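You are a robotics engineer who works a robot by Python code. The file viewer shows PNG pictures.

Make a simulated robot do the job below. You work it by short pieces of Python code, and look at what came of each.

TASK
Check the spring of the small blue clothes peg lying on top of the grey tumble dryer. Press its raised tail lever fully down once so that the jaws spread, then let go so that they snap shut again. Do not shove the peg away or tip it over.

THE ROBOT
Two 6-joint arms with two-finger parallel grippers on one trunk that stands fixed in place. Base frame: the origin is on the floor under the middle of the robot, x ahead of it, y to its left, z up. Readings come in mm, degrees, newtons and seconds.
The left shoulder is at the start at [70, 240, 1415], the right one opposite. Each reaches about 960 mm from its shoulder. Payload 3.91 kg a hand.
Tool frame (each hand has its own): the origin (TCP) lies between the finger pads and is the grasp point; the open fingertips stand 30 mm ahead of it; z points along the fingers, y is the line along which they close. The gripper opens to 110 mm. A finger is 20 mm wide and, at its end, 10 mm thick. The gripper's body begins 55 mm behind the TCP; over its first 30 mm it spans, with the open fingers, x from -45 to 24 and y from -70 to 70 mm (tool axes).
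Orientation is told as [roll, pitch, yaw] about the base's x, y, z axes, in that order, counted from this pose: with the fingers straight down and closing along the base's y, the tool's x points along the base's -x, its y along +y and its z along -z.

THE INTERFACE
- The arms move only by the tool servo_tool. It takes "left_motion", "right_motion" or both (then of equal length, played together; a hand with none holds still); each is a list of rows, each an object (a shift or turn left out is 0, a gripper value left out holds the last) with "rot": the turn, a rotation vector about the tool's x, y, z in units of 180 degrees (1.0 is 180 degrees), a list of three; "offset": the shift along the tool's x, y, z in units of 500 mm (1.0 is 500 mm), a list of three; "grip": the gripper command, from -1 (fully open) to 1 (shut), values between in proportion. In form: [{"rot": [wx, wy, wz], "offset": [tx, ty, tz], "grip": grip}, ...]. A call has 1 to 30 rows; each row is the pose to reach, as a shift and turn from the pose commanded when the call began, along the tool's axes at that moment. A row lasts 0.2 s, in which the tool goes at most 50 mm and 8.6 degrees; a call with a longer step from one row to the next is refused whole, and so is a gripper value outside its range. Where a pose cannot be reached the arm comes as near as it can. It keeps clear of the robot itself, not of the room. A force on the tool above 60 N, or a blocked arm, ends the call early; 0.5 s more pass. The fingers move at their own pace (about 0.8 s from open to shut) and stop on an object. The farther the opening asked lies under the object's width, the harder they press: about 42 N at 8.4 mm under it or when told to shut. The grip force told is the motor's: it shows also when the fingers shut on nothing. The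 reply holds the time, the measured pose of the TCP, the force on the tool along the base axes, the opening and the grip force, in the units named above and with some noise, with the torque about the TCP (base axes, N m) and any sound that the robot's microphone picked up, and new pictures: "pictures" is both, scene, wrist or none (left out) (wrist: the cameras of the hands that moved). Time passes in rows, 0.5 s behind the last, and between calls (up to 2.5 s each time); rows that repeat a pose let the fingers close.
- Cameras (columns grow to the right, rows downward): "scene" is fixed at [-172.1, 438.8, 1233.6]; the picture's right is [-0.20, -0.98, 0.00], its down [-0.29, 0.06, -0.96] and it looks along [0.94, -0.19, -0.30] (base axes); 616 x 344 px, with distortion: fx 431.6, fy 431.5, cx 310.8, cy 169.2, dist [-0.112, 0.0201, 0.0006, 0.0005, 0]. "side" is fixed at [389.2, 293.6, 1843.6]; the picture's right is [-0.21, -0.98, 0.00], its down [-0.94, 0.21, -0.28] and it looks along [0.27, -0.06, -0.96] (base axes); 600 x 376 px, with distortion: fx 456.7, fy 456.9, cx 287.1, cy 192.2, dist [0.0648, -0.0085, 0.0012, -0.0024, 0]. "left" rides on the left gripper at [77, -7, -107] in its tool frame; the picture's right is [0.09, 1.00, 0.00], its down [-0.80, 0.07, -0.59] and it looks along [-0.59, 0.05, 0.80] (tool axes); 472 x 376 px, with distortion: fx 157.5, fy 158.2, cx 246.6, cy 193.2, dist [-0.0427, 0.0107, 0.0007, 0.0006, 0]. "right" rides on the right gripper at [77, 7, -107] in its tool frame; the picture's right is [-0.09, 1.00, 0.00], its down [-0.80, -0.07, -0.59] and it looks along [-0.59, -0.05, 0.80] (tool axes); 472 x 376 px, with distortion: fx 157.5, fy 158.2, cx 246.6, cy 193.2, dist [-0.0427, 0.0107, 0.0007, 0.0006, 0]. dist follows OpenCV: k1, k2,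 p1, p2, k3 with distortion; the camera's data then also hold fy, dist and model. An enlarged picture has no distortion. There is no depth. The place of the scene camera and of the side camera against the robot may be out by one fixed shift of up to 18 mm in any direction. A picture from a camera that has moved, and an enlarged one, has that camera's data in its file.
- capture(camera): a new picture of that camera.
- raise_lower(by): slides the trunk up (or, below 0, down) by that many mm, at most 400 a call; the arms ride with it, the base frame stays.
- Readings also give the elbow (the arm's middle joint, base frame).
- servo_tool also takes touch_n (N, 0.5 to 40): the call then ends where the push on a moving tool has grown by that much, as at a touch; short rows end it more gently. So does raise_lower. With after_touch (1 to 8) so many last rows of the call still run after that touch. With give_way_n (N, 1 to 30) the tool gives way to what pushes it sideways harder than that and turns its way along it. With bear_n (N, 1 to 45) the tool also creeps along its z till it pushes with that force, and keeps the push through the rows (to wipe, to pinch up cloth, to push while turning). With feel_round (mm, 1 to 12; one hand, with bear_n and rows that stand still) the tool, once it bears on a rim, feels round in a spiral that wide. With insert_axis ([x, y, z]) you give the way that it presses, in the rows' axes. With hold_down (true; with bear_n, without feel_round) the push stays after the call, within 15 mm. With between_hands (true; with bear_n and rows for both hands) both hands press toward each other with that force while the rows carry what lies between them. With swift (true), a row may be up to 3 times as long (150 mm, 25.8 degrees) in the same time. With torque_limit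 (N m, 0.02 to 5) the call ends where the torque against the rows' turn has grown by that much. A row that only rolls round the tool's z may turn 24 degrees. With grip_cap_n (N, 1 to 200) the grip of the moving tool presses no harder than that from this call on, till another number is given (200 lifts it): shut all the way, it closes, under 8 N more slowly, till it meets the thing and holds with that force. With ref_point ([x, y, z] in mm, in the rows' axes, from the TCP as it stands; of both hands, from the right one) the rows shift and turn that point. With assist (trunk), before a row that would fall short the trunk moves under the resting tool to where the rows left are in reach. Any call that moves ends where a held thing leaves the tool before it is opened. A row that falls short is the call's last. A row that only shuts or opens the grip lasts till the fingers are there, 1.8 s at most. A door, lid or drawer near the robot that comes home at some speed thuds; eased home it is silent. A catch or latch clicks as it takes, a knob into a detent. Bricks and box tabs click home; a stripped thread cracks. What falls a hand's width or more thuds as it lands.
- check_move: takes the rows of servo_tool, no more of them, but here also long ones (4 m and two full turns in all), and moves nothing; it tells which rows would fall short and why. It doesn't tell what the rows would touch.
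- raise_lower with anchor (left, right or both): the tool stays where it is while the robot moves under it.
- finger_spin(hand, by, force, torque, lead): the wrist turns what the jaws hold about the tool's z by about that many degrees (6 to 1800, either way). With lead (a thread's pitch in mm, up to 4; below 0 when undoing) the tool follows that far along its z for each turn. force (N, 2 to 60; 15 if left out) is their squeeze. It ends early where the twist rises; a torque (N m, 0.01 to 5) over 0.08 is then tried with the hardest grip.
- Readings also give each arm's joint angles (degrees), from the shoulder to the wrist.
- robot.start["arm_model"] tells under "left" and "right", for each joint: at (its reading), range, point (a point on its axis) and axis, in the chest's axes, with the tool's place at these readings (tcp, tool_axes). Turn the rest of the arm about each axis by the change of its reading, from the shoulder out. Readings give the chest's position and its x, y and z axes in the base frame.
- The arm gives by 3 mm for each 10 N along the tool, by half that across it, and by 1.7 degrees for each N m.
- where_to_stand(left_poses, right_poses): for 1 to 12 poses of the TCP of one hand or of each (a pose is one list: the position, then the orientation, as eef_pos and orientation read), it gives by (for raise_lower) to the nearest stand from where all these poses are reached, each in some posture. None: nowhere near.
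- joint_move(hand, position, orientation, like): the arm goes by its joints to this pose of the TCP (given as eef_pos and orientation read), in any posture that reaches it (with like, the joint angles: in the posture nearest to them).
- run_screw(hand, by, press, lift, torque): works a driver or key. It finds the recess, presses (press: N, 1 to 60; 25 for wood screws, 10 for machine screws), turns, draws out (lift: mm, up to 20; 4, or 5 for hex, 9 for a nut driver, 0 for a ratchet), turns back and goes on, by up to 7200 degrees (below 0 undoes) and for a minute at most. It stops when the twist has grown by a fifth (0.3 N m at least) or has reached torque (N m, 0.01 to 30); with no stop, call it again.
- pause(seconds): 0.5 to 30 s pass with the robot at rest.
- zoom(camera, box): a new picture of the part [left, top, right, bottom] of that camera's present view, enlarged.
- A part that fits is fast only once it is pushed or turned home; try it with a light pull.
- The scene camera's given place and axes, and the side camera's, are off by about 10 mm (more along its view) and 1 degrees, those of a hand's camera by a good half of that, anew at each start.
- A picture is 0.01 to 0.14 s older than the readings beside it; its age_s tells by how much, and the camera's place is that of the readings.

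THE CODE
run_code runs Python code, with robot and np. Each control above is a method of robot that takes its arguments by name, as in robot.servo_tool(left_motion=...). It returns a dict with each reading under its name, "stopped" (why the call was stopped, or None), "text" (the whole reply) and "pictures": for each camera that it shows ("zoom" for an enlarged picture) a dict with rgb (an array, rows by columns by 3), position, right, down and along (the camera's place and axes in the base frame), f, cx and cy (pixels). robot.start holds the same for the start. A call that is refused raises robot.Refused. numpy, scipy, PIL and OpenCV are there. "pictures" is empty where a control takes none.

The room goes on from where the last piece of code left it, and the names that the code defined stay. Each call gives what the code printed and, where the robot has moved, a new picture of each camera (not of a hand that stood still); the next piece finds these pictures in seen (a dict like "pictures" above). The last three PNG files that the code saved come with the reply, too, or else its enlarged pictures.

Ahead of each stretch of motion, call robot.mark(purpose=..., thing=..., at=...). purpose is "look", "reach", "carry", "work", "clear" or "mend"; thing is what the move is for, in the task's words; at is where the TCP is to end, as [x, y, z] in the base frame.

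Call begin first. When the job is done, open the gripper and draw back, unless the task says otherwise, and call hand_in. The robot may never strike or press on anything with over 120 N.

Request:
begin()

```text
The code runs in /workdir/runs/start0.
clock: 0.0
left_eef_pos: [427.4, 513.4, 1052.3]
left_orientation: [-0.1, 0.0, -0.1]
left_wrist_force: [-0.2, 0.2, -0.6]
left_wrist_torque: [0.03, 0.0, -0.02]
left_opening: 110.2
left_finger_force: 0.1
left_joint angles: [-4.3, 62.2, 0.0, 109.7, 62.3, -94.7, 17.4]
left_elbow: [75.6, 602.6, 1223.7]
right_eef_pos: [725.5, -238.2, 1101.9]
right_orientation: [-0.1, -0.1, 0.0]
right_wrist_force: [-0.4, 0.4, -0.9]
right_wrist_torque: [0.0, -0.02, 0.01]
right_opening: 109.9
right_finger_force: 0.0
right_joint angles: [48.1, 0.1, 0.0, 67.7, 0.1, -115.5, 0.0]
right_elbow: [390.2, -239.1, 1156.0]
trunk travel left (down, up): [-910.0, 30.0]
chest position: [4.1, 0.5, 1414.3]
chest axes: [[1.0, 0.0, -0.0029], [0.0, 1.0, -0.0014], [0.0029, 0.0014, 1.0]]
at 0 s; pictures: scene, right, left, side
```

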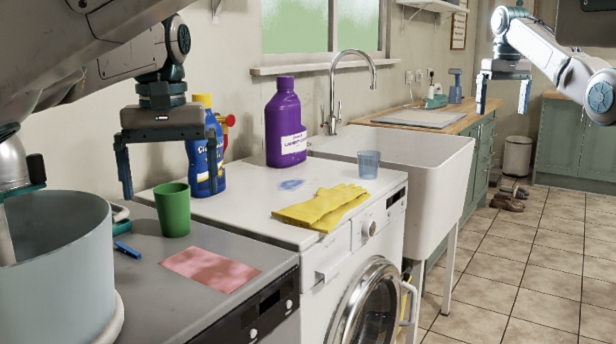

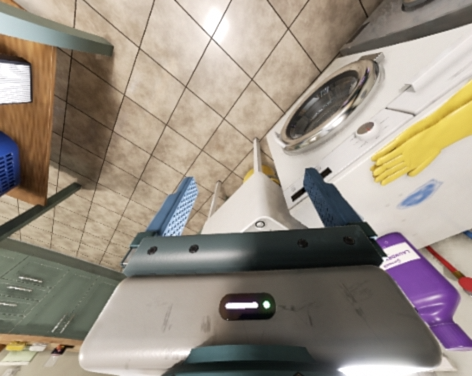

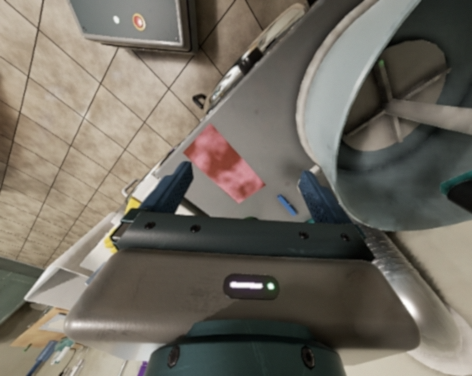

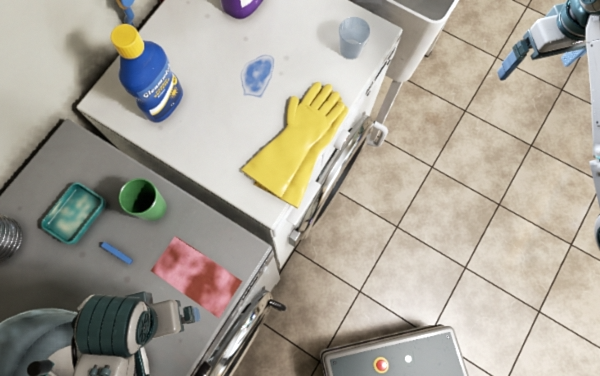

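```python
from PIL import Image
import pickle
print(robot.start.keys())
for k,p in robot.start['pictures'].items():
    print(k,{a:b for a,b in p.items() if a!='rgb'})
Z={}
for cam,box in [('scene',[100,230,160,270]),('side',[85,230,145,275]),('left',[258,180,318,230])]:
    r=robot.zoom(camera=cam,box=box)
    p=r['pictures']['zoom'];Z[cam]=p
    print(r['text']); print(p['rgb'].shape,{a:b for a,b in p.items() if a!='rgb'})
    Image.fromarray(p['rgb']).save(f'z_{cam}.png')
```

```text
dict_keys(['stopped', 'text', 'clock', 'left_eef_pos', 'left_orientation', 'left_wrist_force', 'left_wrist_torque', 'left_opening', 'left_finger_force', 'left_joint angles', 'left_elbow', 'right_eef_pos', 'right_orientation', 'right_wrist_force', 'right_wrist_torque', 'right_opening', 'right_finger_force', 'right_joint angles', 'right_elbow', 'trunk travel left (down, up)', 'chest position', 'chest axes', 'pictures', 'arm_model'])
scene {'position': array([-172.1,  438.8, 1233.6]), 'right': array([-0.2028, -0.9792,  0.    ]), 'down': array([-0.2894,  0.0599, -0.9553]), 'along': array([ 0.9355, -0.1937, -0.2955]), 'f': 431.6, 'cx': 310.8, 'cy': 169.2, 'fy': 431.5, 'dist': array([-0.112 ,  0.0201,  0.0006,  0.0005,  0.    ]), 'model': 'radial', 'age_s': 0.08}
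right {'position': array([ 648.7, -233.6, 1208.9]), 'right': array([ 0.0874,  0.9962, -0.0013]), 'down': array([ 0.7995, -0.0694,  0.5966]), 'along': array([ 0.5943, -0.0533, -0.8025]), 'f': 157.5, 'cx': 246.6, 'cy': 193.2, 'fy': 158.2, 'dist': array([-0.0427,  0.0107,  0.0007,  0.0006,  0.    ]), 'model': 'radial', 'age_s': 0.037}
left {'position': array([ 348.8,  507.5, 1159.3]), 'right': array([-0.0881,  0.9961, -0.0016]), 'down': array([0.8012, 0.0717, 0.5941]), 'along': array([ 0.5919,  0.0511, -0.8044]), 'f': 157.5, 'cx': 246.6, 'cy': 193.2, 'fy': 158.2, 'dist': array([-0.0427,  0.0107,  0.0007,  0.0006,  0.    ]), 'model': 'radial', 'age_s': 0.016}
side {'position': array([ 389.2,  293.6, 1843.6]), 'right': array([-0.2143, -0.9768,  0.    ]), 'down': array([-0.9391,  0.206 , -0.2751]), 'along': array([ 0.2687, -0.059 , -0.9614]), 'f': 456.7, 'cx': 287.1, 'cy': 192.2, 'fy': 456.9, 'dist': array([ 0.0648, -0.0085,  0.0012, -0.0024,  0.    ]), 'model': 'radial', 'age_s': 0.095}
8.15 times; it has an f, cx and cy of its own
(346, 616, 3) {'position': array([-172.1,  438.8, 1233.6]), 'right': array([-0.2028, -0.9792,  0.    ]), 'down': array([-0.2894,  0.0599, -0.9553]), 'along': array([ 0.9355, -0.1937, -0.2955]), 'f': 3518.8, 'cx': 1821.9, 'cy': -503.6, 'age_s': 0.08}
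8.41 times; it has an f, cx and cy of its own
(377, 600, 3) {'position': array([ 389.2,  293.6, 1843.6]), 'right': array([-0.2143, -0.9768,  0.    ]), 'down': array([-0.9391,  0.206 , -0.2751]), 'along': array([ 0.2687, -0.059 , -0.9614]), 'f': 3842.6, 'cx': 1728.4, 'cy': -312.2, 'age_s': 0.095}
7.49 times; it has an f, cx and cy of its own
(376, 472, 3) {'position': array([ 348.8,  507.5, 1159.3]), 'right': array([-0.0881,  0.9961, -0.0016]), 'down': array([0.8012, 0.0717, 0.5941]), 'along': array([ 0.5919,  0.0511, -0.8044]), 'f': 1179.9, 'cx': -77.0, 'cy': 99.4, 'age_s': 0.016}
at 0 s; pictures: z_scene.png, z_side.png, z_left.png
```

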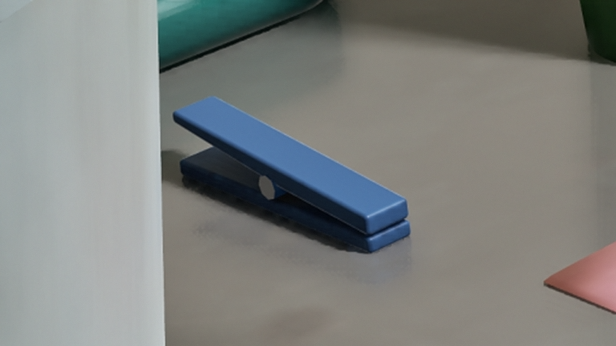

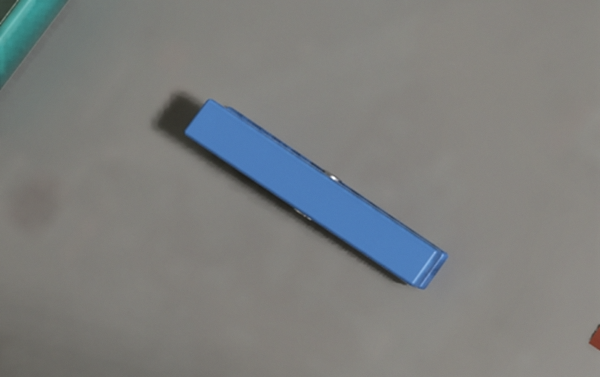

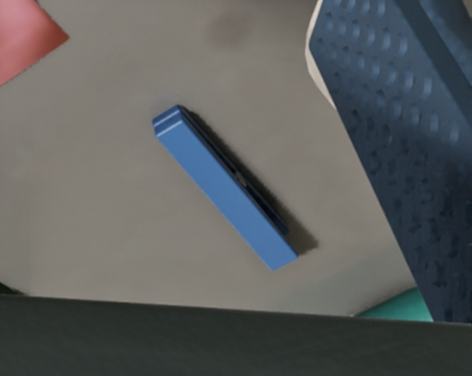

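```python
import cv2
def ray(p,u,v):
    if 'dist' in p:
        K=np.array([[p['f'],0,p['cx']],[0,p.get('fy',p['f']),p['cy']],[0,0,1]])
        x,y=cv2.undistortPoints(np.array([[[u,v]]],float),K,np.array(p['dist']))[0,0]
    else:
        x,y=(u-p['cx'])/p['f'],(v-p['cy'])/p['f']
    d=p['along']+x*p['right']+y*p['down']
    return np.array(p['position']),d/np.linalg.norm(d)
def tri(rs):
    A=sum(np.eye(3)-np.outer(d,d) for o,d in rs);b=sum((np.eye(3)-np.outer(d,d))@o for o,d in rs)
    P=np.linalg.solve(A,b)
    return P,[np.linalg.norm(np.cross(P-o,d)) for o,d in rs]
def onz(p,u,v,z):
    o,d=ray(p,u,v);return o+d*(z-o[2])/d[2]
def proj(p,P):
    q=np.array(P)-p['position'];x,y,z=q@p['right'],q@p['down'],q@p['along']
    if 'dist' in p:
        K=np.array([[p['f'],0,p['cx']],[0,p.get('fy',p['f']),p['cy']],[0,0,1]])
        return cv2.projectPoints(np.array([[x,y,z]]),np.zeros(3),np.zeros(3),K,np.array(p['dist']))[0][0,0]
    return np.array([p['cx']+p['f']*x/z,p['cy']+p['f']*y/z])
np.set_printoptions(precision=1,suppress=True)
C={'tail_n':{'scene':(173,113),'side':(186,133),'left':(298,256)},
'tail_f':{'scene':(215,97),'side':(210,99),'left':(274,270)},
'jaw_n':{'scene':(367,216),'side':(411,283),'left':(181,121)},
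'jaw_f':{'scene':(406,201),'side':(436,250),'left':(157,136)}}
for k,c in C.items():
    print(k)
    for cams in [('scene','side','left'),('scene','side'),('scene','left'),('side','left')]:
        P,e=tri([ray(Z[a],*c[a]) for a in cams]);print('  ',cams,P,np.array(e))
for cam,box in [('scene',[0,80,300,344]),('side',[0,150,300,376]),('left',[150,50,472,300])]:
    r=robot.zoom(camera=cam,box=box)
    p=r['pictures']['zoom'];Z[cam+'W']=p
    Image.fromarray(p['rgb']).resize((p['rgb'].shape[1]*2,p['rgb'].shape[0]*2),Image.LANCZOS).save(f'z_{cam}.png')
print(robot.start['arm_model'])
```

```text
tail_n
   ('scene', 'side', 'left') [633.4 661.1 851.5] [ 4.6 10.5  6. ]
   ('scene', 'side') [634.7 658.4 850.5] [7.5 7.5]
   ('scene', 'left') [629.3 664.8 855.2] [0.6 0.6]
   ('side', 'left') [633.9 659.2 850.1] [8.3 8.3]
tail_f
   ('scene', 'side', 'left') [641.3 654.1 851.1] [ 4.1 10.5  6.5]
   ('scene', 'side') [642.5 651.2 850.1] [7.3 7.3]
   ('scene', 'left') [637.  657.8 854.9] [1.1 1.1]
   ('side', 'left') [641.8 652.5 849.5] [8.4 8.4]
jaw_n
   ('scene', 'side', 'left') [583.5 609.9 844.8] [5.3 9.9 5.1]
   ('scene', 'side') [584.7 607.6 845. ] [7.5 7.5]
   ('scene', 'left') [577.3 612.9 850.4] [0.3 0.3]
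   ('side', 'left') [586.5 609.8 836.6] [7.2 7.2]
jaw_f
   ('scene', 'side', 'left') [591.  603.1 843.8] [ 5.2 10.1  5.3]
   ('scene', 'side') [592.  600.5 844. ] [7.6 7.6]
   ('scene', 'left') [585.  606.4 849.3] [0. 0.]
   ('side', 'left') [594.  602.9 835.8] [7.5 7.5]
{'left': {'at': [-4.34, 62.24, 0.0, 109.68, 62.27, -94.74, 17.42], 'range': [[-66.0, 170.0], [-23.0, 147.0], [0.0, 0.0], [2.0, 144.0], [-164.0, 164.0], [-115.0, 115.0], [-172.0, 172.0]], 'point': [[65.9, 163.8, 1.1], [65.9, 238.0, 1.2], [61.7, 347.0, -55.8], [71.9, 601.1, -190.2], [187.5, 583.4, -189.3], [420.2, 510.5, -167.9], [420.5, 510.6, -222.9]], 'axis': [[0.0, -1.0, -0.0014], [0.9974, 0.0001, -0.0727], [0.0, 0.0, 0.0], [-0.0643, -0.4646, -0.8832], [-0.9505, 0.2981, -0.0876], [-0.299, -0.9543, -0.0031], [-0.0056, -0.0015, 1.0]], 'slides': [False, False, False, False, False, False, False], 'tcp': [421.3, 510.8, -357.9], 'tool_axes': [[-1.0, -0.0003, -0.0056], [-0.0003, 1.0, 0.0015], [0.0056, 0.0015, -1.0]]}, 'right': {'at': [48.06, 0.05, 0.0, 67.7, 0.06, -115.53, -0.01], 'range': [[-66.0, 170.0], [-23.0, 147.0], [0.0, 0.0], [2.0, 144.0], [-164.0, 164.0], [-115.0, 115.0], [-172.0, 172.0]], 'point': [[65.9, -167.8, 0.7], [65.9, -242.0, 0.6], [157.6, -242.0, -81.4], [385.0, -242.0, -257.6], [497.3, -242.1, -225.3], [717.5, -242.3, -118.2], [717.9, -242.2, -173.2]], 'axis': [[0.0, -1.0, -0.0014], [-0.6661, 0.001, -0.7458], [0.0, 0.0, 0.0], [-0.0007, -1.0, -0.0008], [0.8993, -0.001, 0.4373], [-0.0003, -1.0, -0.0017], [0.007, 0.0017, -1.0]], 'slides': [False, False, False, False, False, False, False], 'tcp': [718.8, -242.0, -308.2], 'tool_axes': [[-1.0, 0.0002, -0.007], [0.0001, 1.0, 0.0017], [0.007, 0.0017, -1.0]]}}
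at 0 s; pictures: z_scene.png, z_side.png, z_left.png
```

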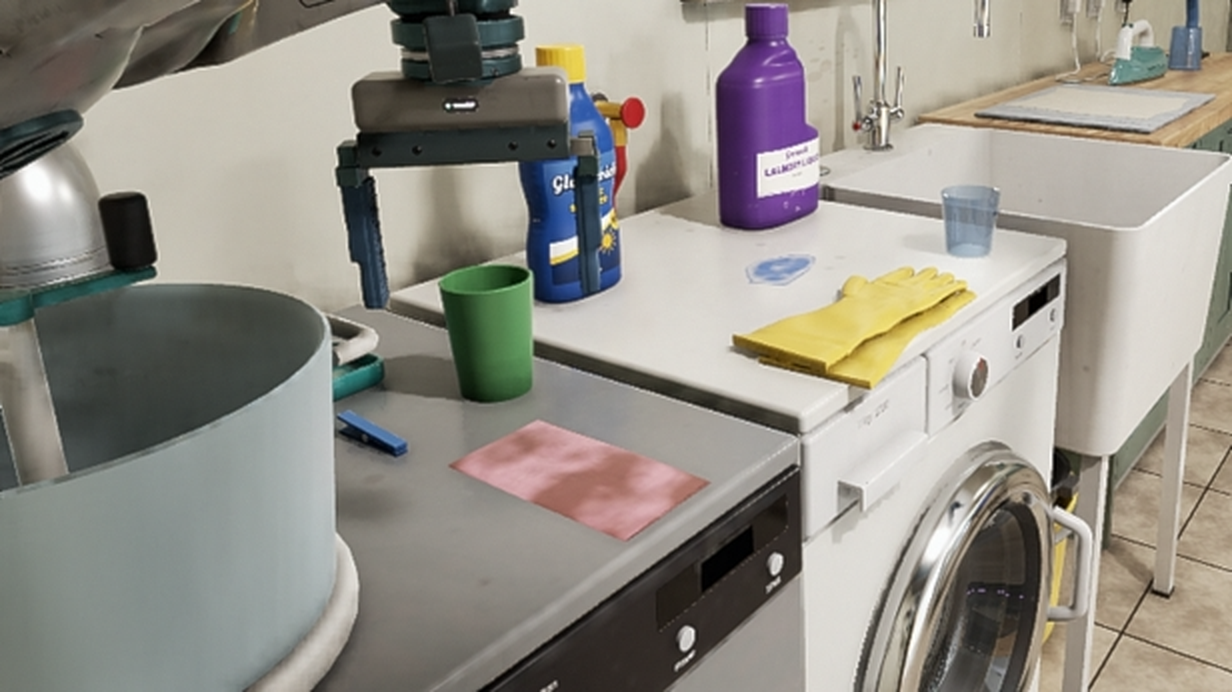

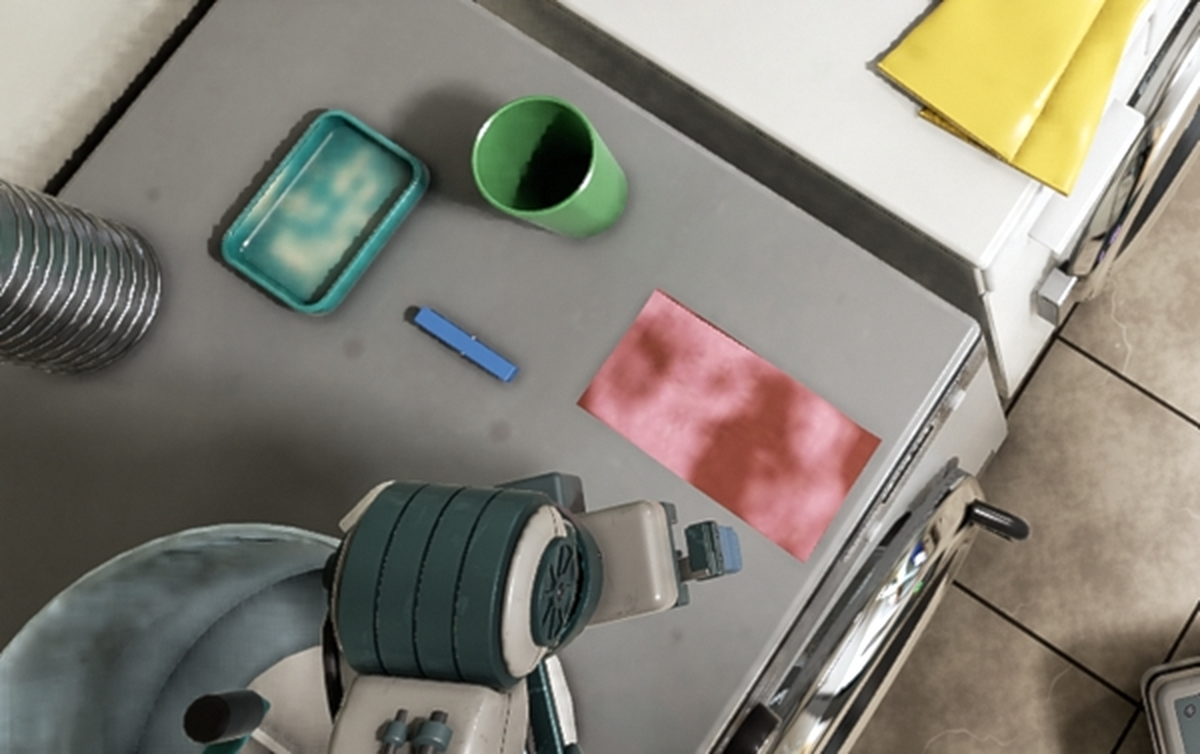

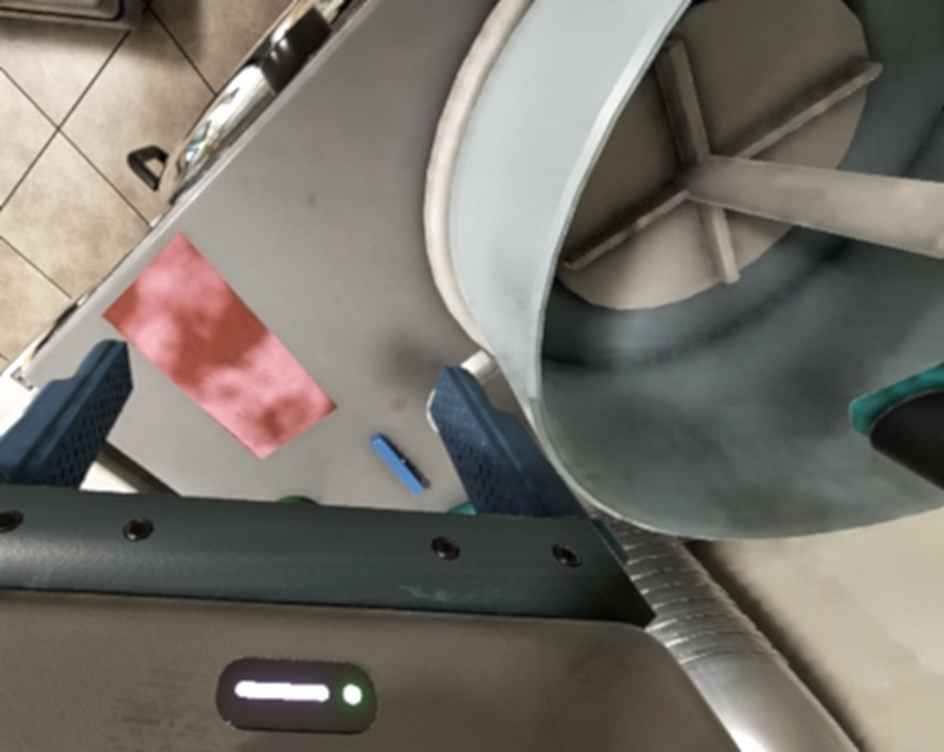

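```python
for cam,box in [('scene',[0,100,200,344]),('side',[0,270,200,376]),('left',[280,0,472,260])]:
    r=robot.zoom(camera=cam,box=box)
    p=r['pictures']['zoom'];Z[cam+'T']=p
    Image.fromarray(p['rgb']).resize((p['rgb'].shape[1]*2,p['rgb'].shape[0]*2),Image.LANCZOS).save(f'z_{cam}.png')
for yaw in [-45,0,45]:
    r=robot.where_to_stand(left_poses=[[632,655,865,0,0,yaw],[632,655,950,0,0,yaw]])
    print(yaw,r['text'])
```

```text
-45 by: -300.0
0 by: -300.0
45 by: -300.0
at 0 s; pictures: scene, side, z_scene.png, z_side.png, z_left.png
```

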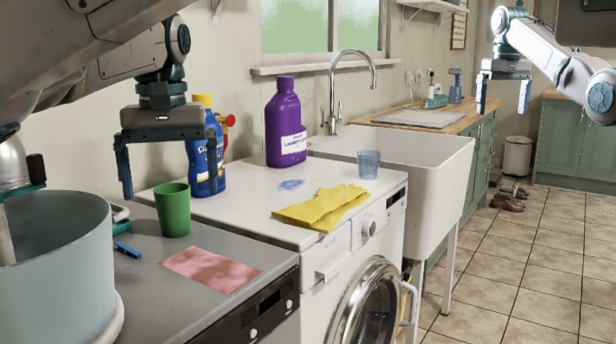

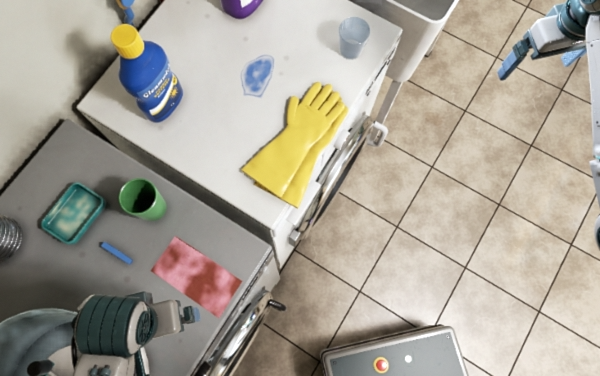

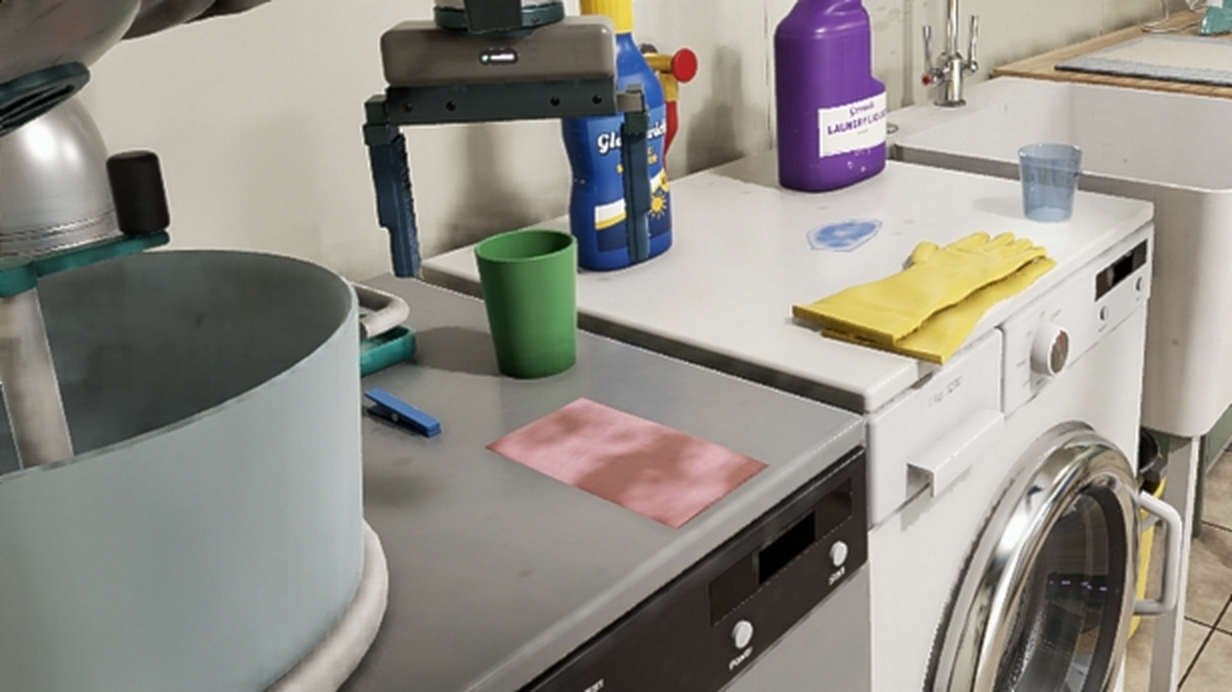

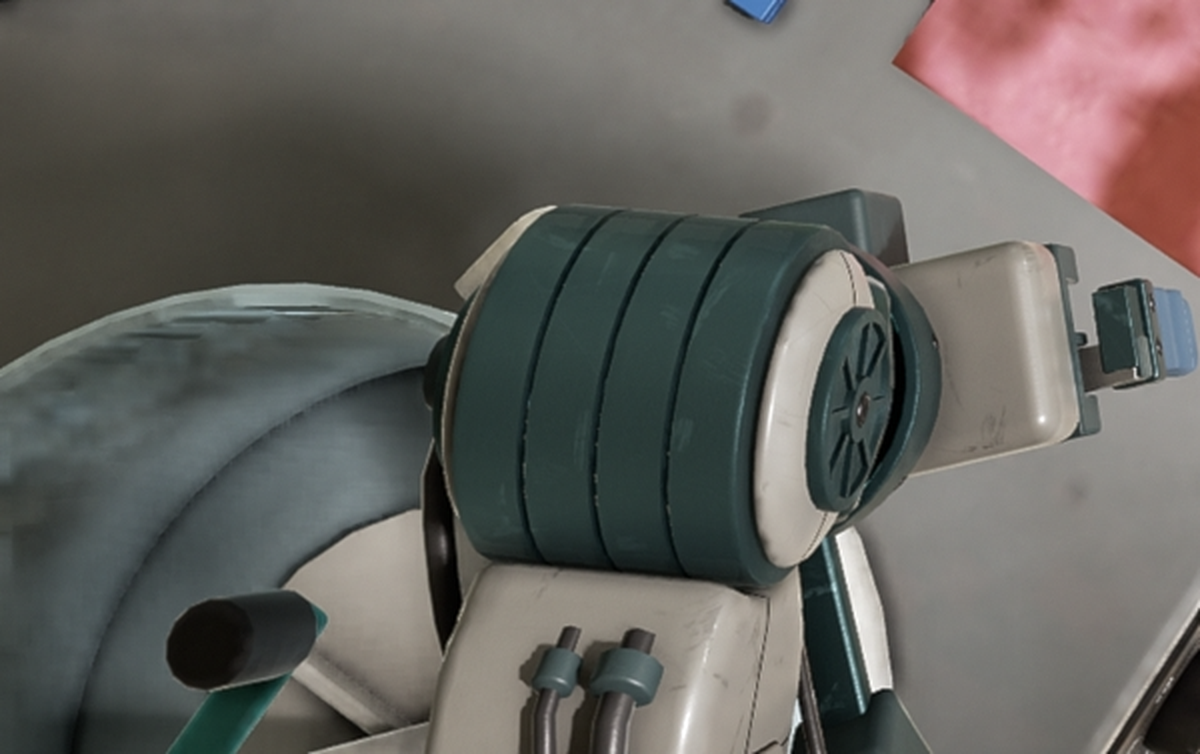

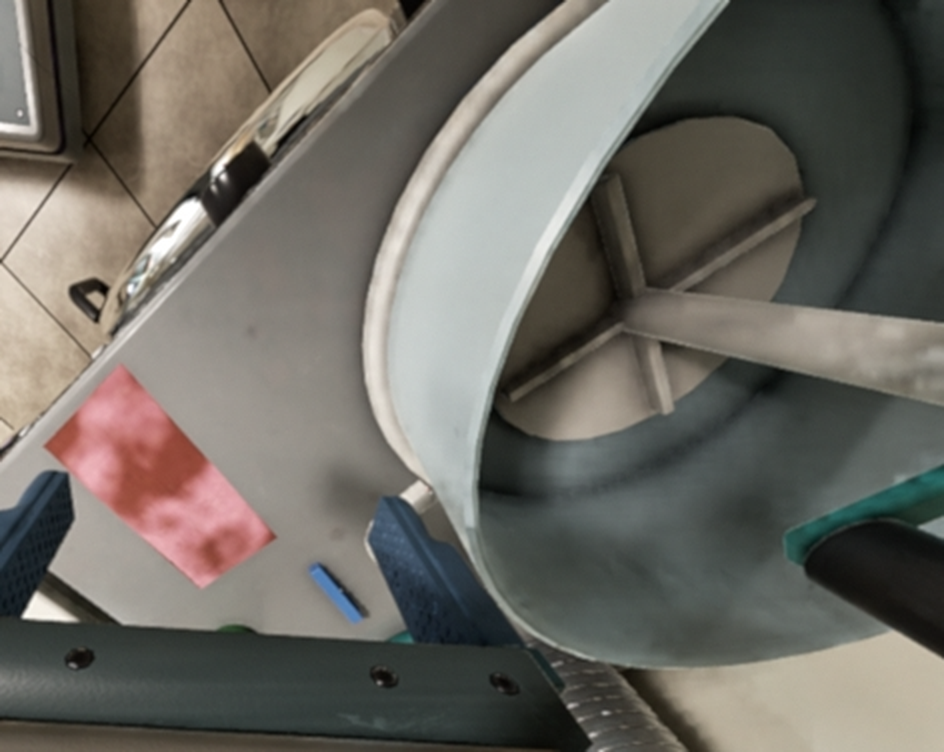

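```python
from scipy.optimize import least_squares
from scipy.spatial.transform import Rotation as Rot
rim={'sceneT':[(0,477),(100,452),(200,415),(280,375),(340,325),(357,298),(330,270),(250,251),(170,251)],
'sideT':[(0,367),(100,320),(200,290),(300,283),(400,298),(450,313)],
'leftT':[(728,0),(640,115),(560,230),(505,340),(480,430),(475,530),(510,620),(600,662),(700,667),(800,655),(880,635)]}
def res(x):
    o=[]
    for k,ps in rim.items():
        for u,v in ps:
            P=onz(Z[k],u/2,v/2,x[2]);o.append(np.hypot(P[0]-x[0],P[1]-x[1])-x[3])
    return o
s=least_squares(res,[300,700,1030,150]);print('rim',s.x,np.array(s.fun))
print('knob top',tri([ray(Z['sceneT'],133/2,155/2),ray(Z['sideT'],207/2,643/2)]))
print('knob bot',tri([ray(Z['sceneT'],145/2,232/2),ray(Z['sideT'],285/2,628/2),ray(Z['leftT'],425,280)]))
print('handle',tri([ray(Z['sceneT'],405/2,312/2),ray(Z['sideT'],540/2,212/2),ray(Z['leftT'],370/2,540/2)]))
print('cup top',tri([ray(Z['sceneW'],486/2,278/2),ray(Z['sideW'],533/2,153/2)]))
print('cloth',tri([ray(Z['sceneW'],449/2,466/2),ray(Z['sideW'],578/2,403/2),ray(Z['leftW'],337/2,407/2)]))
print('cloth',tri([ray(Z['sceneW'],626/2,541/2),ray(Z['sideW'],805/2,562/2),ray(Z['leftW'],181/2,234/2)]))
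print('cloth',tri([ray(Z['sceneW'],709/2,482/2),ray(Z['sideW'],881/2,439/2),ray(Z['leftW'],103/2,315/2)]))
print('cloth',tri([ray(Z['sceneW'],538/2,420/2),ray(Z['sideW'],657/2,289/2),ray(Z['leftW'],262/2,458/2)]))
print('dish',[onz(Z['sideW'],u/2,v/2,860) for u,v in [(320,315),(430,178),(222,245),(330,110)]])
M=robot.start['arm_model']['left']
cp=np.array(robot.start['chest position']);ca=np.array(robot.start['chest axes']).T
def fk(q,dz=0):
    R=np.eye(3);t=np.zeros(3);pts=[]
    for i in range(7):
        p=np.array(M['point'][i]);a=np.array(M['axis'][i])
        pts.append(R@p+t)
        Ri=Rot.from_rotvec(a*np.radians(q[i]-M['at'][i])).as_matrix()
        t=R@(p-Ri@p)+t;R=R@Ri
    tcp=R@np.array(M['tcp'])+t;T=R@np.array(M['tool_axes']).T
    f=lambda p:ca@p+cp+[0,0,dz]
    return f(tcp),ca@T,np.array([f(p) for p in pts])
R0=np.diag([-1.,1,-1])
def ori2R(o): return Rot.from_euler('xyz',o,degrees=True).as_matrix()@R0
def R2ori(R): return Rot.from_matrix(R@R0.T).as_euler('xyz',degrees=True)
idx=[0,1,3,4,5,6]
def ik(P,R,q0,dz=0):
    def r(x):
        q=np.zeros(7);q[idx]=x
        p,T,_=fk(q,dz)
        return np.r_[p-P,300*Rot.from_matrix(T@R.T).as_rotvec()]
    rg=np.array(M['range'])[idx]
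    s=least_squares(r,np.array(q0)[idx],bounds=(rg[:,0],rg[:,1]))
    q=np.zeros(7);q[idx]=s.x
    return q,np.linalg.norm(s.fun)
print(fk(M['at']))
for dz in [0,-50,-100,-150,-200,-300]:
    q,e=ik(np.array([632,655,868]),ori2R([0,0,45]),M['at'],dz)
    print(dz,q,round(e,1),fk(q,dz)[2][[3,4,5]].tolist())
```

```text
rim [ 374.4  729.6 1013.2  134.3] [-3.1 -1.8 -2.8 -3.1 -2.8  1.1 -1.3 -2.5 -5.  -2.1 -0.8  1.9  4.2  6.4
  7.9  6.5  4.3  3.5  1.4 -1.9 -4.9 -3.8 -4.8 -3.4  1.8  5.3]
knob top (array([ 410.6,  683.2, 1090.6]), [np.float64(4.764131479981242), np.float64(4.764131479981109)])
knob bot (array([ 407.9,  683.7, 1056.6]), [np.float64(4.383059198381853), np.float64(8.80266973091061), np.float64(5.98535731325376)])
handle (array([503.8, 613.7, 958.1]), [np.float64(14.873632373945018), np.float64(26.20080481275676), np.float64(24.995337074617677)])
cup top (array([702.2, 545.7, 933.9]), [np.float64(7.0079717396079735), np.float64(7.007971739607966)])
cloth (array([559.7, 568. , 836.5]), [np.float64(6.357820221643418), np.float64(10.370645351348752), np.float64(5.09020514252784)])
cloth (array([429.5, 440.8, 839.8]), [np.float64(7.638185224738496), np.float64(10.46189844434443), np.float64(5.0590601235969235)])
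cloth (array([494.6, 379.5, 837.4]), [np.float64(9.207052629496555), np.float64(10.236747015729408), np.float64(5.123097832493399)])
cloth (array([624.8, 507.1, 834.5]), [np.float64(7.392917209940561), np.float64(10.327645062467717), np.float64(4.141386665685689)])
dish [array([648.8, 706.2, 860. ]), array([724.9, 627. , 860. ]), array([708.8, 764.6, 860. ]), array([786.2, 687.3, 860. ])]
(array([ 424.4,  510.8, 1054.5]), array([[-1., -0.,  0.],
       [-0.,  1.,  0.],
       [-0.,  0., -1.]]), array([[  70. ,  164.3, 1415. ],
       [  70. ,  238.5, 1415. ],
       [  65.6,  347.4, 1357.8],
       [  75.4,  601.3, 1223. ],
       [ 191.1,  583.6, 1223.6],
       [ 423.8,  510.8, 1244.5],
       [ 424. ,  510.8, 1189.5]]))
0 [ 54.1  32.    0.    6.   19.9 -64.7   9.7] 12.4 [[363.4370497258792, 455.93889629869227, 1227.539514165136], [439.0116084814599, 517.8130169390423, 1163.2147469468832], [621.1748459586863, 646.9547628588807, 1062.9090567586863]]
-50 [ 49.2  33.6   0.   21.7  21.8 -77.   13.1] 0.0 [[341.6159198699605, 465.5753069714053, 1157.1812299949813], [429.49883928574064, 528.956538069844, 1113.1697523813414], [631.985449514758, 654.9653928730455, 1058.004402188733]]
-100 [ 45.1  35.7   0.   35.8  24.3 -87.1  16.7] 0.0 [[320.0447417617941, 477.75228048467187, 1094.175786413543], [416.7055153737737, 539.0902465574702, 1070.2603356104235], [631.9850764851258, 654.9642421351442, 1058.0044021889526]]
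-150 [ 44.6  37.5   0.   43.9  25.8 -94.5  18.9] 0.0 [[312.38279785457024, 488.3467958744863, 1047.3896201378739], [412.95403076240467, 547.3901737779535, 1038.6199253506554], [631.9848216385193, 654.9635722796274, 1058.0044021890517]]
-200 [  45.7   39.1    0.    49.3   26.6 -100.9   20.2] 0.0 [[311.7431983899502, 497.2017576124244, 1007.2494447248971], [413.78951403634886, 554.1688768932295, 1011.5966415269136], [631.98464587549, 654.9631495786928, 1058.0044021891033]]
-300 [  51.7   41.2    0.    55.    26.1 -112.1   21. ] 0.0 [[324.67292700501713, 508.3379614795247, 939.3453016050373], [424.7929102954437, 562.5676525661323, 966.0423256618506], [631.9845433322091, 654.9629153157981, 1058.004402189128]]
at 0 s; pictures: none, as the robot has not moved
```

```python
def zoom(cam,box,key,s=2):
    r=robot.zoom(camera=cam,box=box)
    p=r['pictures']['zoom'];Z[key]=p
    Image.fromarray(p['rgb']).resize((p['rgb'].shape[1]*s,p['rgb'].shape[0]*s),Image.LANCZOS).save(f'{key}.png')
    return p
zoom('scene',[95,155,235,235],'sH');zoom('side',[70,280,130,320],'dH');zoom('left',[285,150,345,200],'lH');
```

```text
at 0 s; pictures: sH.png, dH.png, lH.png
```

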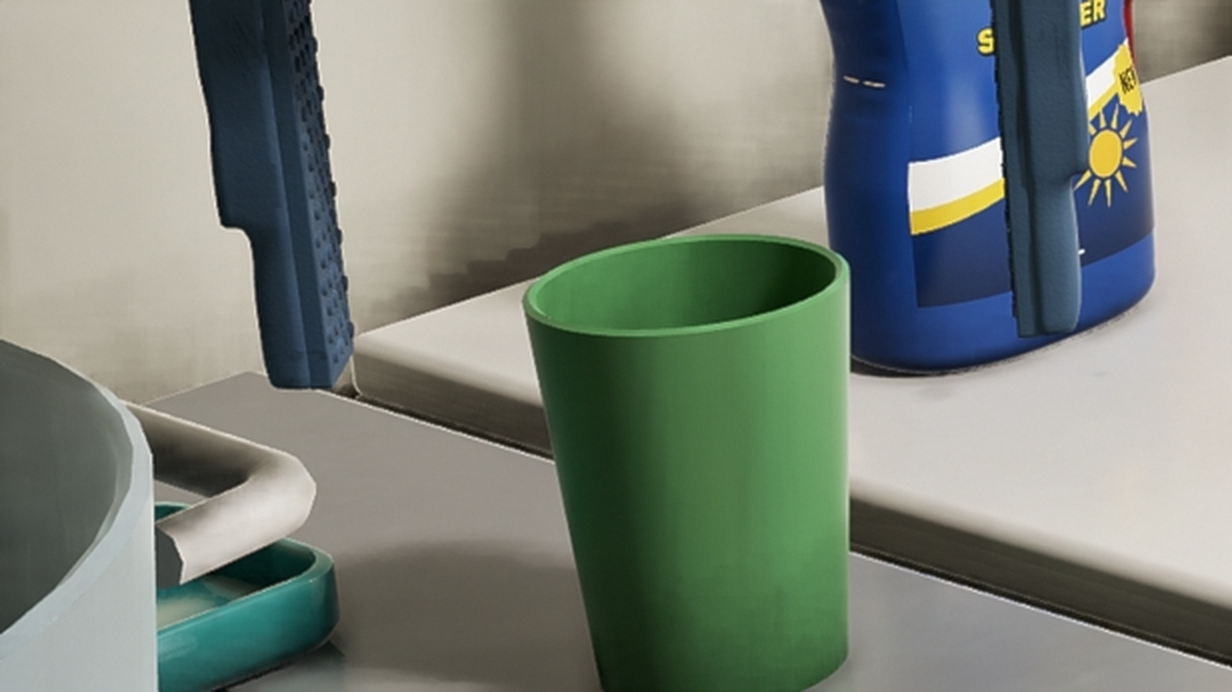

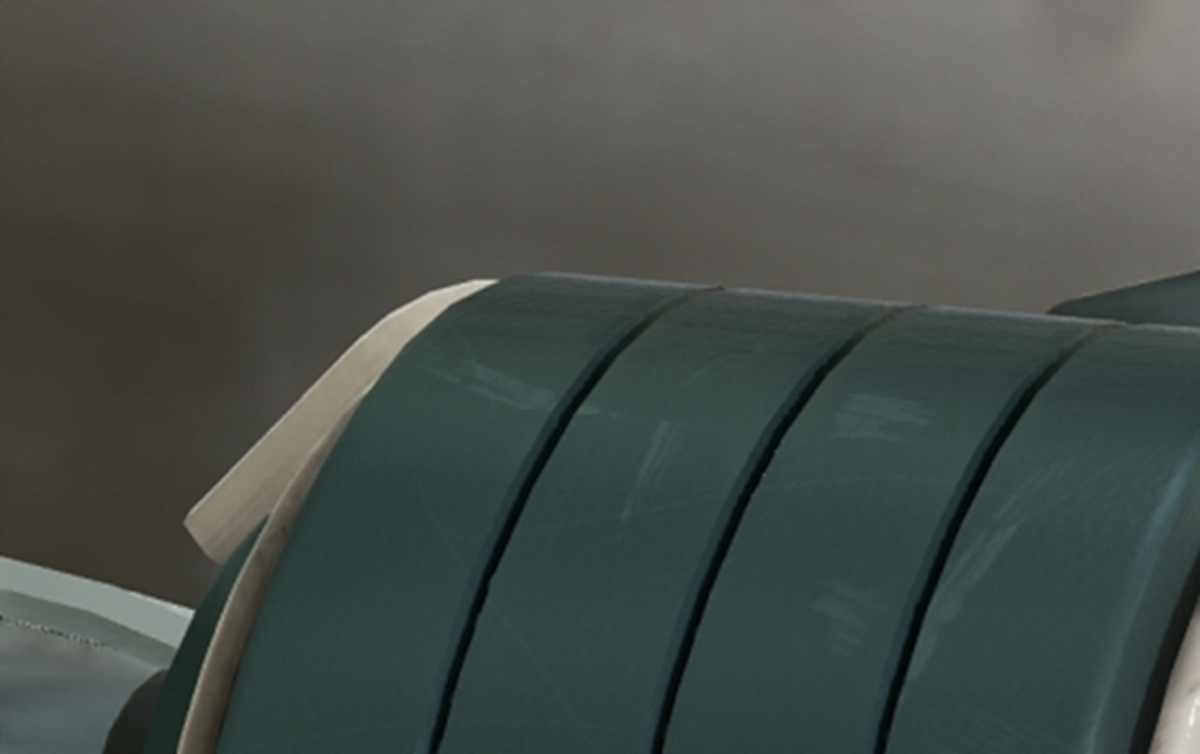

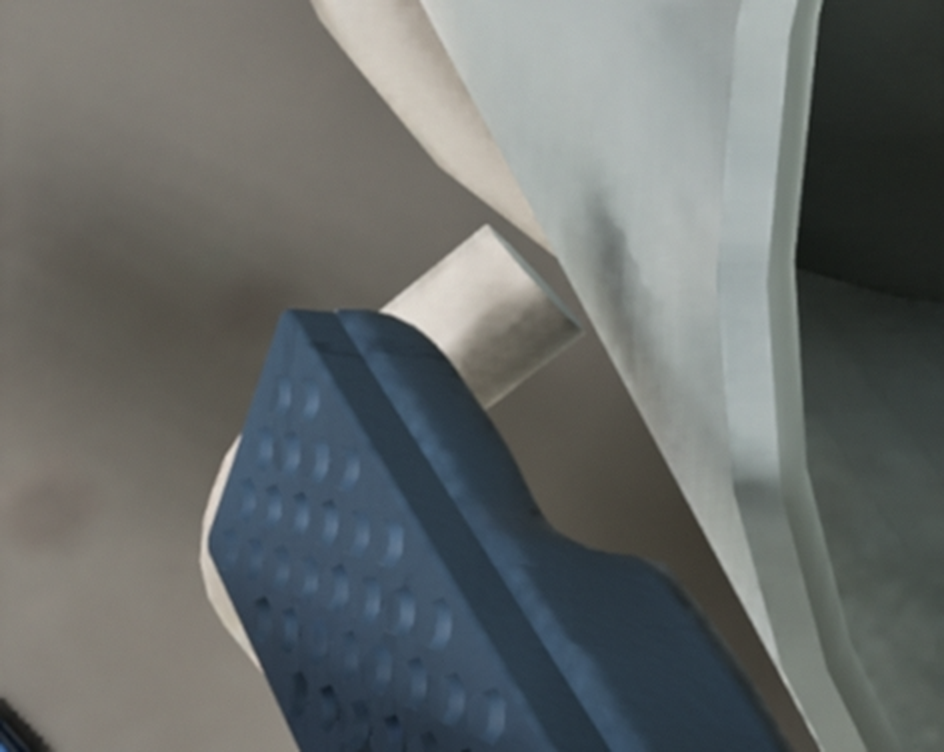

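```python
print('handle',tri([ray(Z['sH'],300/2,480/2),ray(Z['dH'],470/2,290/2),ray(Z['lH'],205/2,540/2)]))
cmdP=np.array(robot.start['left_eef_pos'],float);cmdR=ori2R([0,0,0])
def row(P,R,g=None):
    d={'offset':(cmdR.T@(np.array(P)-cmdP)/500).tolist(),'rot':(Rot.from_matrix(cmdR.T@R).as_rotvec()/np.pi).tolist()}
    if g is not None:d['grip']=g
    return d
def path(P,R,n,g=None):
    w=Rot.from_matrix(cmdR.T@R).as_rotvec();rows=[]
    for i in range(1,n+1):
        t=i/n;s=t*t*(3-2*t)
        rows.append(row(cmdP+s*(np.array(P)-cmdP),cmdR@Rot.from_rotvec(w*s).as_matrix(),g))
    return rows
P1=np.array([633,659,1000.]);R1=ori2R([0,0,-45])
for z,dz in [(1000,0),(920,-80),(865,-80)]:
    q,e=ik(np.array([633,659,z]),R1,M['at'],dz);print(q,round(e,2),fk(q,dz)[2][[3,4,5]])
rows=path(P1,R1,10,1.0)
c=robot.check_move(left_motion=rows);print(c['text'])
```

```text
handle (array([502.9, 611.4, 961. ]), [np.float64(13.553278083807582), np.float64(25.53055912918438), np.float64(26.15340663459177)])
[ 45.4  37.    0.   39.8  25.  -91.4 -72.5] 0.0 [[ 317.3  485.  1199.1]
 [ 416.   545.9 1183.9]
 [ 633.   659.  1190. ]]
[ 45.4  37.    0.   39.8  25.  -91.4 -72.5] 0.0 [[ 317.3  485.  1119.1]
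 [ 416.   545.9 1103.9]
 [ 633.   659.  1110. ]]
[ 47.5  34.8   0.   28.4  22.9 -82.1 -75.5] 0.0 [[ 331.8  472.7 1122.5]
 [ 424.   536.  1088.5]
 [ 633.   659.  1055. ]]
every row is in reach
at 0 s; pictures: scene, side
```

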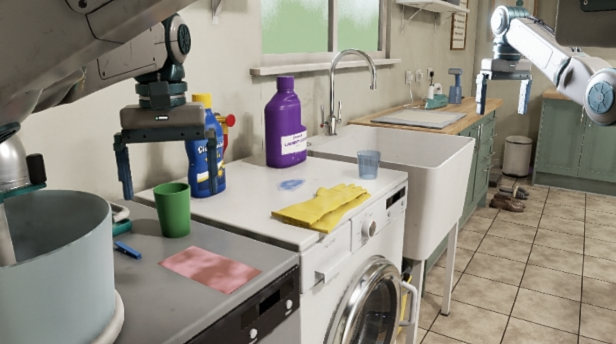

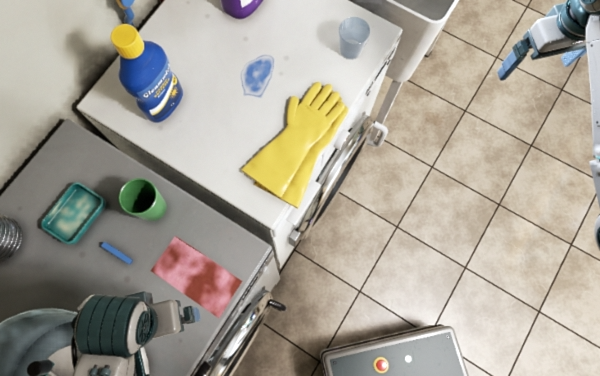

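```python
robot.mark(purpose='reach',thing='raised tail lever of the small blue clothes peg',at=P1.tolist())
r=robot.servo_tool(left_motion=rows);print(r['text'])
cmdP,cmdR=P1.copy(),R1.copy();rA=r
p=robot.capture(camera='left')['pictures']['left']
u,v=proj(p,[610,635,850]);print(u,v)
zoom('left',[int(u-45),int(v-30),int(u+45),int(v+42)],'lA');
zoom('scene',[70,150,190,275],'sA');
```

```text
clock: 3.4
left_eef_pos: [629.3, 659.5, 1002.0]
left_orientation: [-0.1, 0.1, -45.1]
left_wrist_force: [0.9, -0.5, -0.7]
left_wrist_torque: [0.0, -0.03, -0.01]
left_opening: 0.1
left_finger_force: 32.8
left_joint angles: [43.1, 37.7, 0.0, 44.1, 26.6, -93.3, -71.2]
left_elbow: [305.8, 487.7, 1194.0]
right_eef_pos: [725.5, -237.8, 1101.7]
right_orientation: [-0.1, 0.0, 0.0]
right_wrist_force: [0.7, 0.5, -0.4]
right_wrist_torque: [0.02, -0.01, 0.0]
right_opening: 109.9
right_finger_force: 0.0
right_joint angles: [48.0, 0.0, 0.0, 67.9, -0.1, -115.7, 0.0]
right_elbow: [389.2, -242.0, 1155.4]
left joints allow a turn about the tool's z of: [100.0, -240.0]
trunk travel left (down, up): [-910.0, 30.0]
chest position: [6.1, 2.0, 1413.7]
chest axes: [[1.0, 0.0, -0.0037], [0.0, 1.0, -0.0014], [0.0037, 0.0014, 1.0]]
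228.34766807152388 138.17259342796837
at 3 s; pictures: scene, left, side, lA.png, sA.png
```

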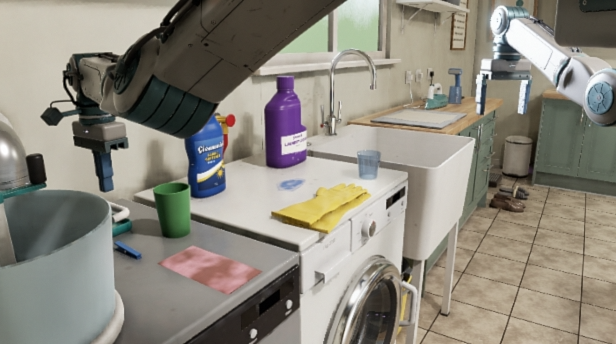

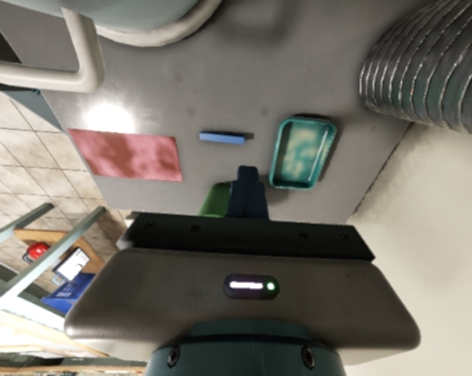

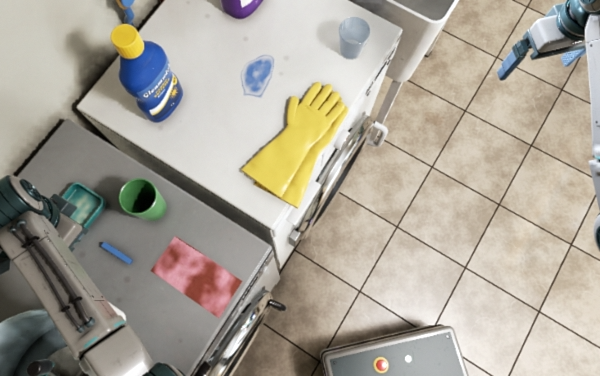

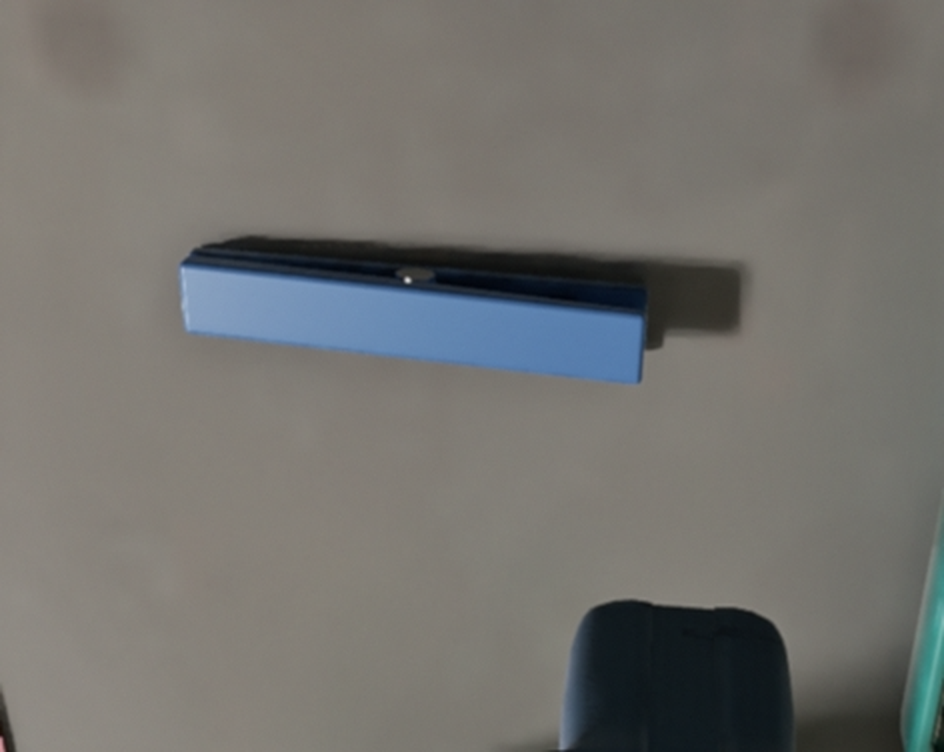

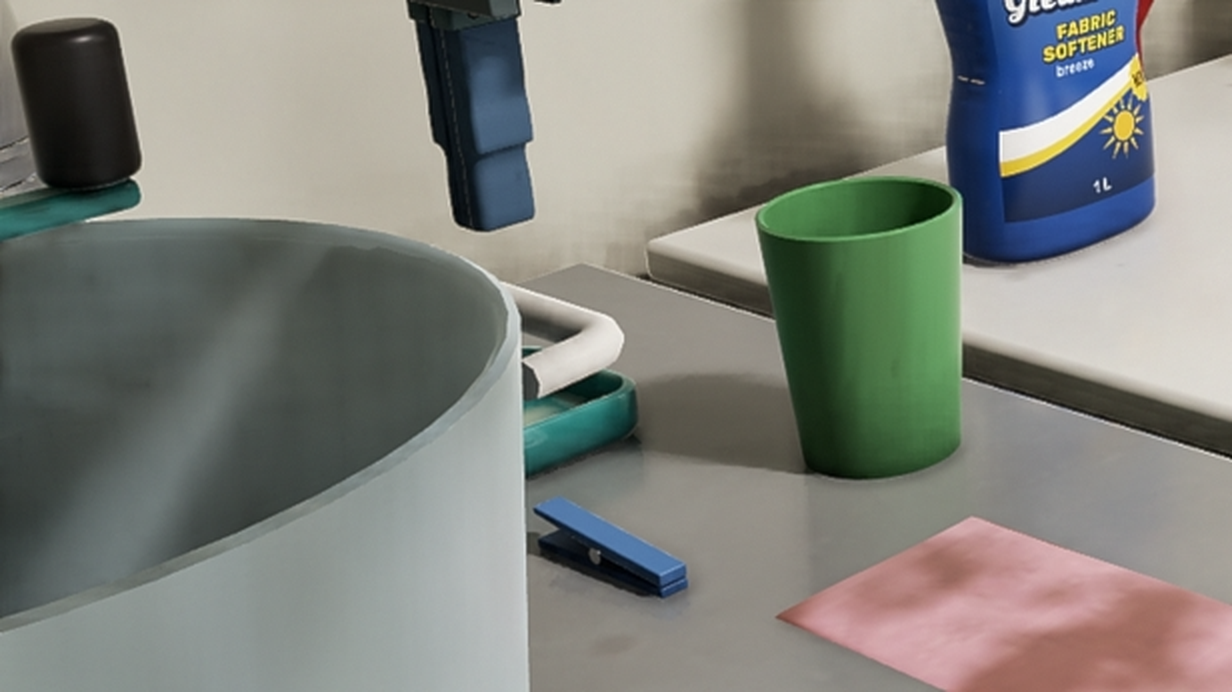

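```python
LA={'tail_n':(643,315),'tail_f':(641,382),'jaw_n':(184,266),'jaw_f':(189,331)}
for k,c in C.items():
    c['lA']=(LA[k][0]/2,LA[k][1]/2)
    print(k)
    for cams in [('scene','left','lA'),('left','lA'),('scene','lA')]:
        P,e=tri([ray(Z[a],*c[a]) for a in cams]);print('  ',cams,P,np.array(e))
pl=seen['left']
print('ring',[onz(pl,u,v,850) for u,v in [(220,0),(195,30),(150,46),(100,36)]])
print('handle corner',tri([ray(pl,92,80),ray(Z['sH'],290/2,480/2),ray(Z['lH'],230/2,530/2)]))
print('handle end',tri([ray(pl,78,10),ray(Z['dH'],205/2,540/2)]))
print('hose',[onz(pl,u,v,845) for u,v in [(360,70),(365,105),(380,35)]])
tip=np.array(rA['left_eef_pos'])+ori2R(rA['left_orientation'])@[0,0,30]
print('tip proj',proj(Z['sA'],tip)*2,proj(Z['lA'],tip)*2,[proj(Z['lA'],tip+R1@[10,y,0])*2 for y in(-10,0,10)])
print([proj(Z['sA'],tip+R1@[x,y,0])*2 for x,y in[(10,10),(10,-10),(-10,-10)]])
```

```text
tail_n
   ('scene', 'left', 'lA') [622.6 660.6 860.8] [2.8 1.9 2.9]
   ('left', 'lA') [621.5 659.6 865.3] [1.3 1.3]
   ('scene', 'lA') [622.6 659.8 859.3] [2.6 2.6]
tail_f
   ('scene', 'left', 'lA') [630.1 653.7 860.6] [2.7 2.3 2.9]
   ('left', 'lA') [628.7 653.  865.5] [1.4 1.4]
   ('scene', 'lA') [630.4 652.7 858.8] [2.4 2.4]
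jaw_n
   ('scene', 'left', 'lA') [573.7 610.4 854.4] [2.5 0.9 2.7]
   ('left', 'lA') [573.6 609.7 857. ] [1.2 1.2]
   ('scene', 'lA') [573.5 609.9 853.8] [2.5 2.5]
jaw_f
   ('scene', 'left', 'lA') [580.5 603.6 854.1] [2.7 1.3 2.9]
   ('left', 'lA') [580.2 603.1 857.4] [1.4 1.4]
   ('scene', 'lA') [580.4 602.9 853.2] [2.7 2.7]
ring [array([494.4, 732.5, 850. ]), array([491.8, 693.1, 850. ]), array([464.4, 639.6, 850. ]), array([420.1, 601.6, 850. ])]
handle corner (array([484.6, 604.2, 961.1]), [np.float64(11.073988772458522), np.float64(15.662860714242651), np.float64(10.90287664229581)])
handle end (array([492.6, 656.4, 985.9]), [np.float64(5.941912467191557), np.float64(5.941912467191553)])
hose [array([657.1, 833.1, 845. ]), array([704.9, 825.4, 845. ]), array([637.7, 862.7, 845. ])]
tip proj [500.8 197.7] [677.4 705.4] [array([579.4, 602.9]), array([687.2, 611.7]), array([794.2, 620.4])]
[array([456.3, 200.5]), array([490.3, 211.4]), array([545. , 194.9])]
at 3 s; pictures: none, as the robot has not moved
```

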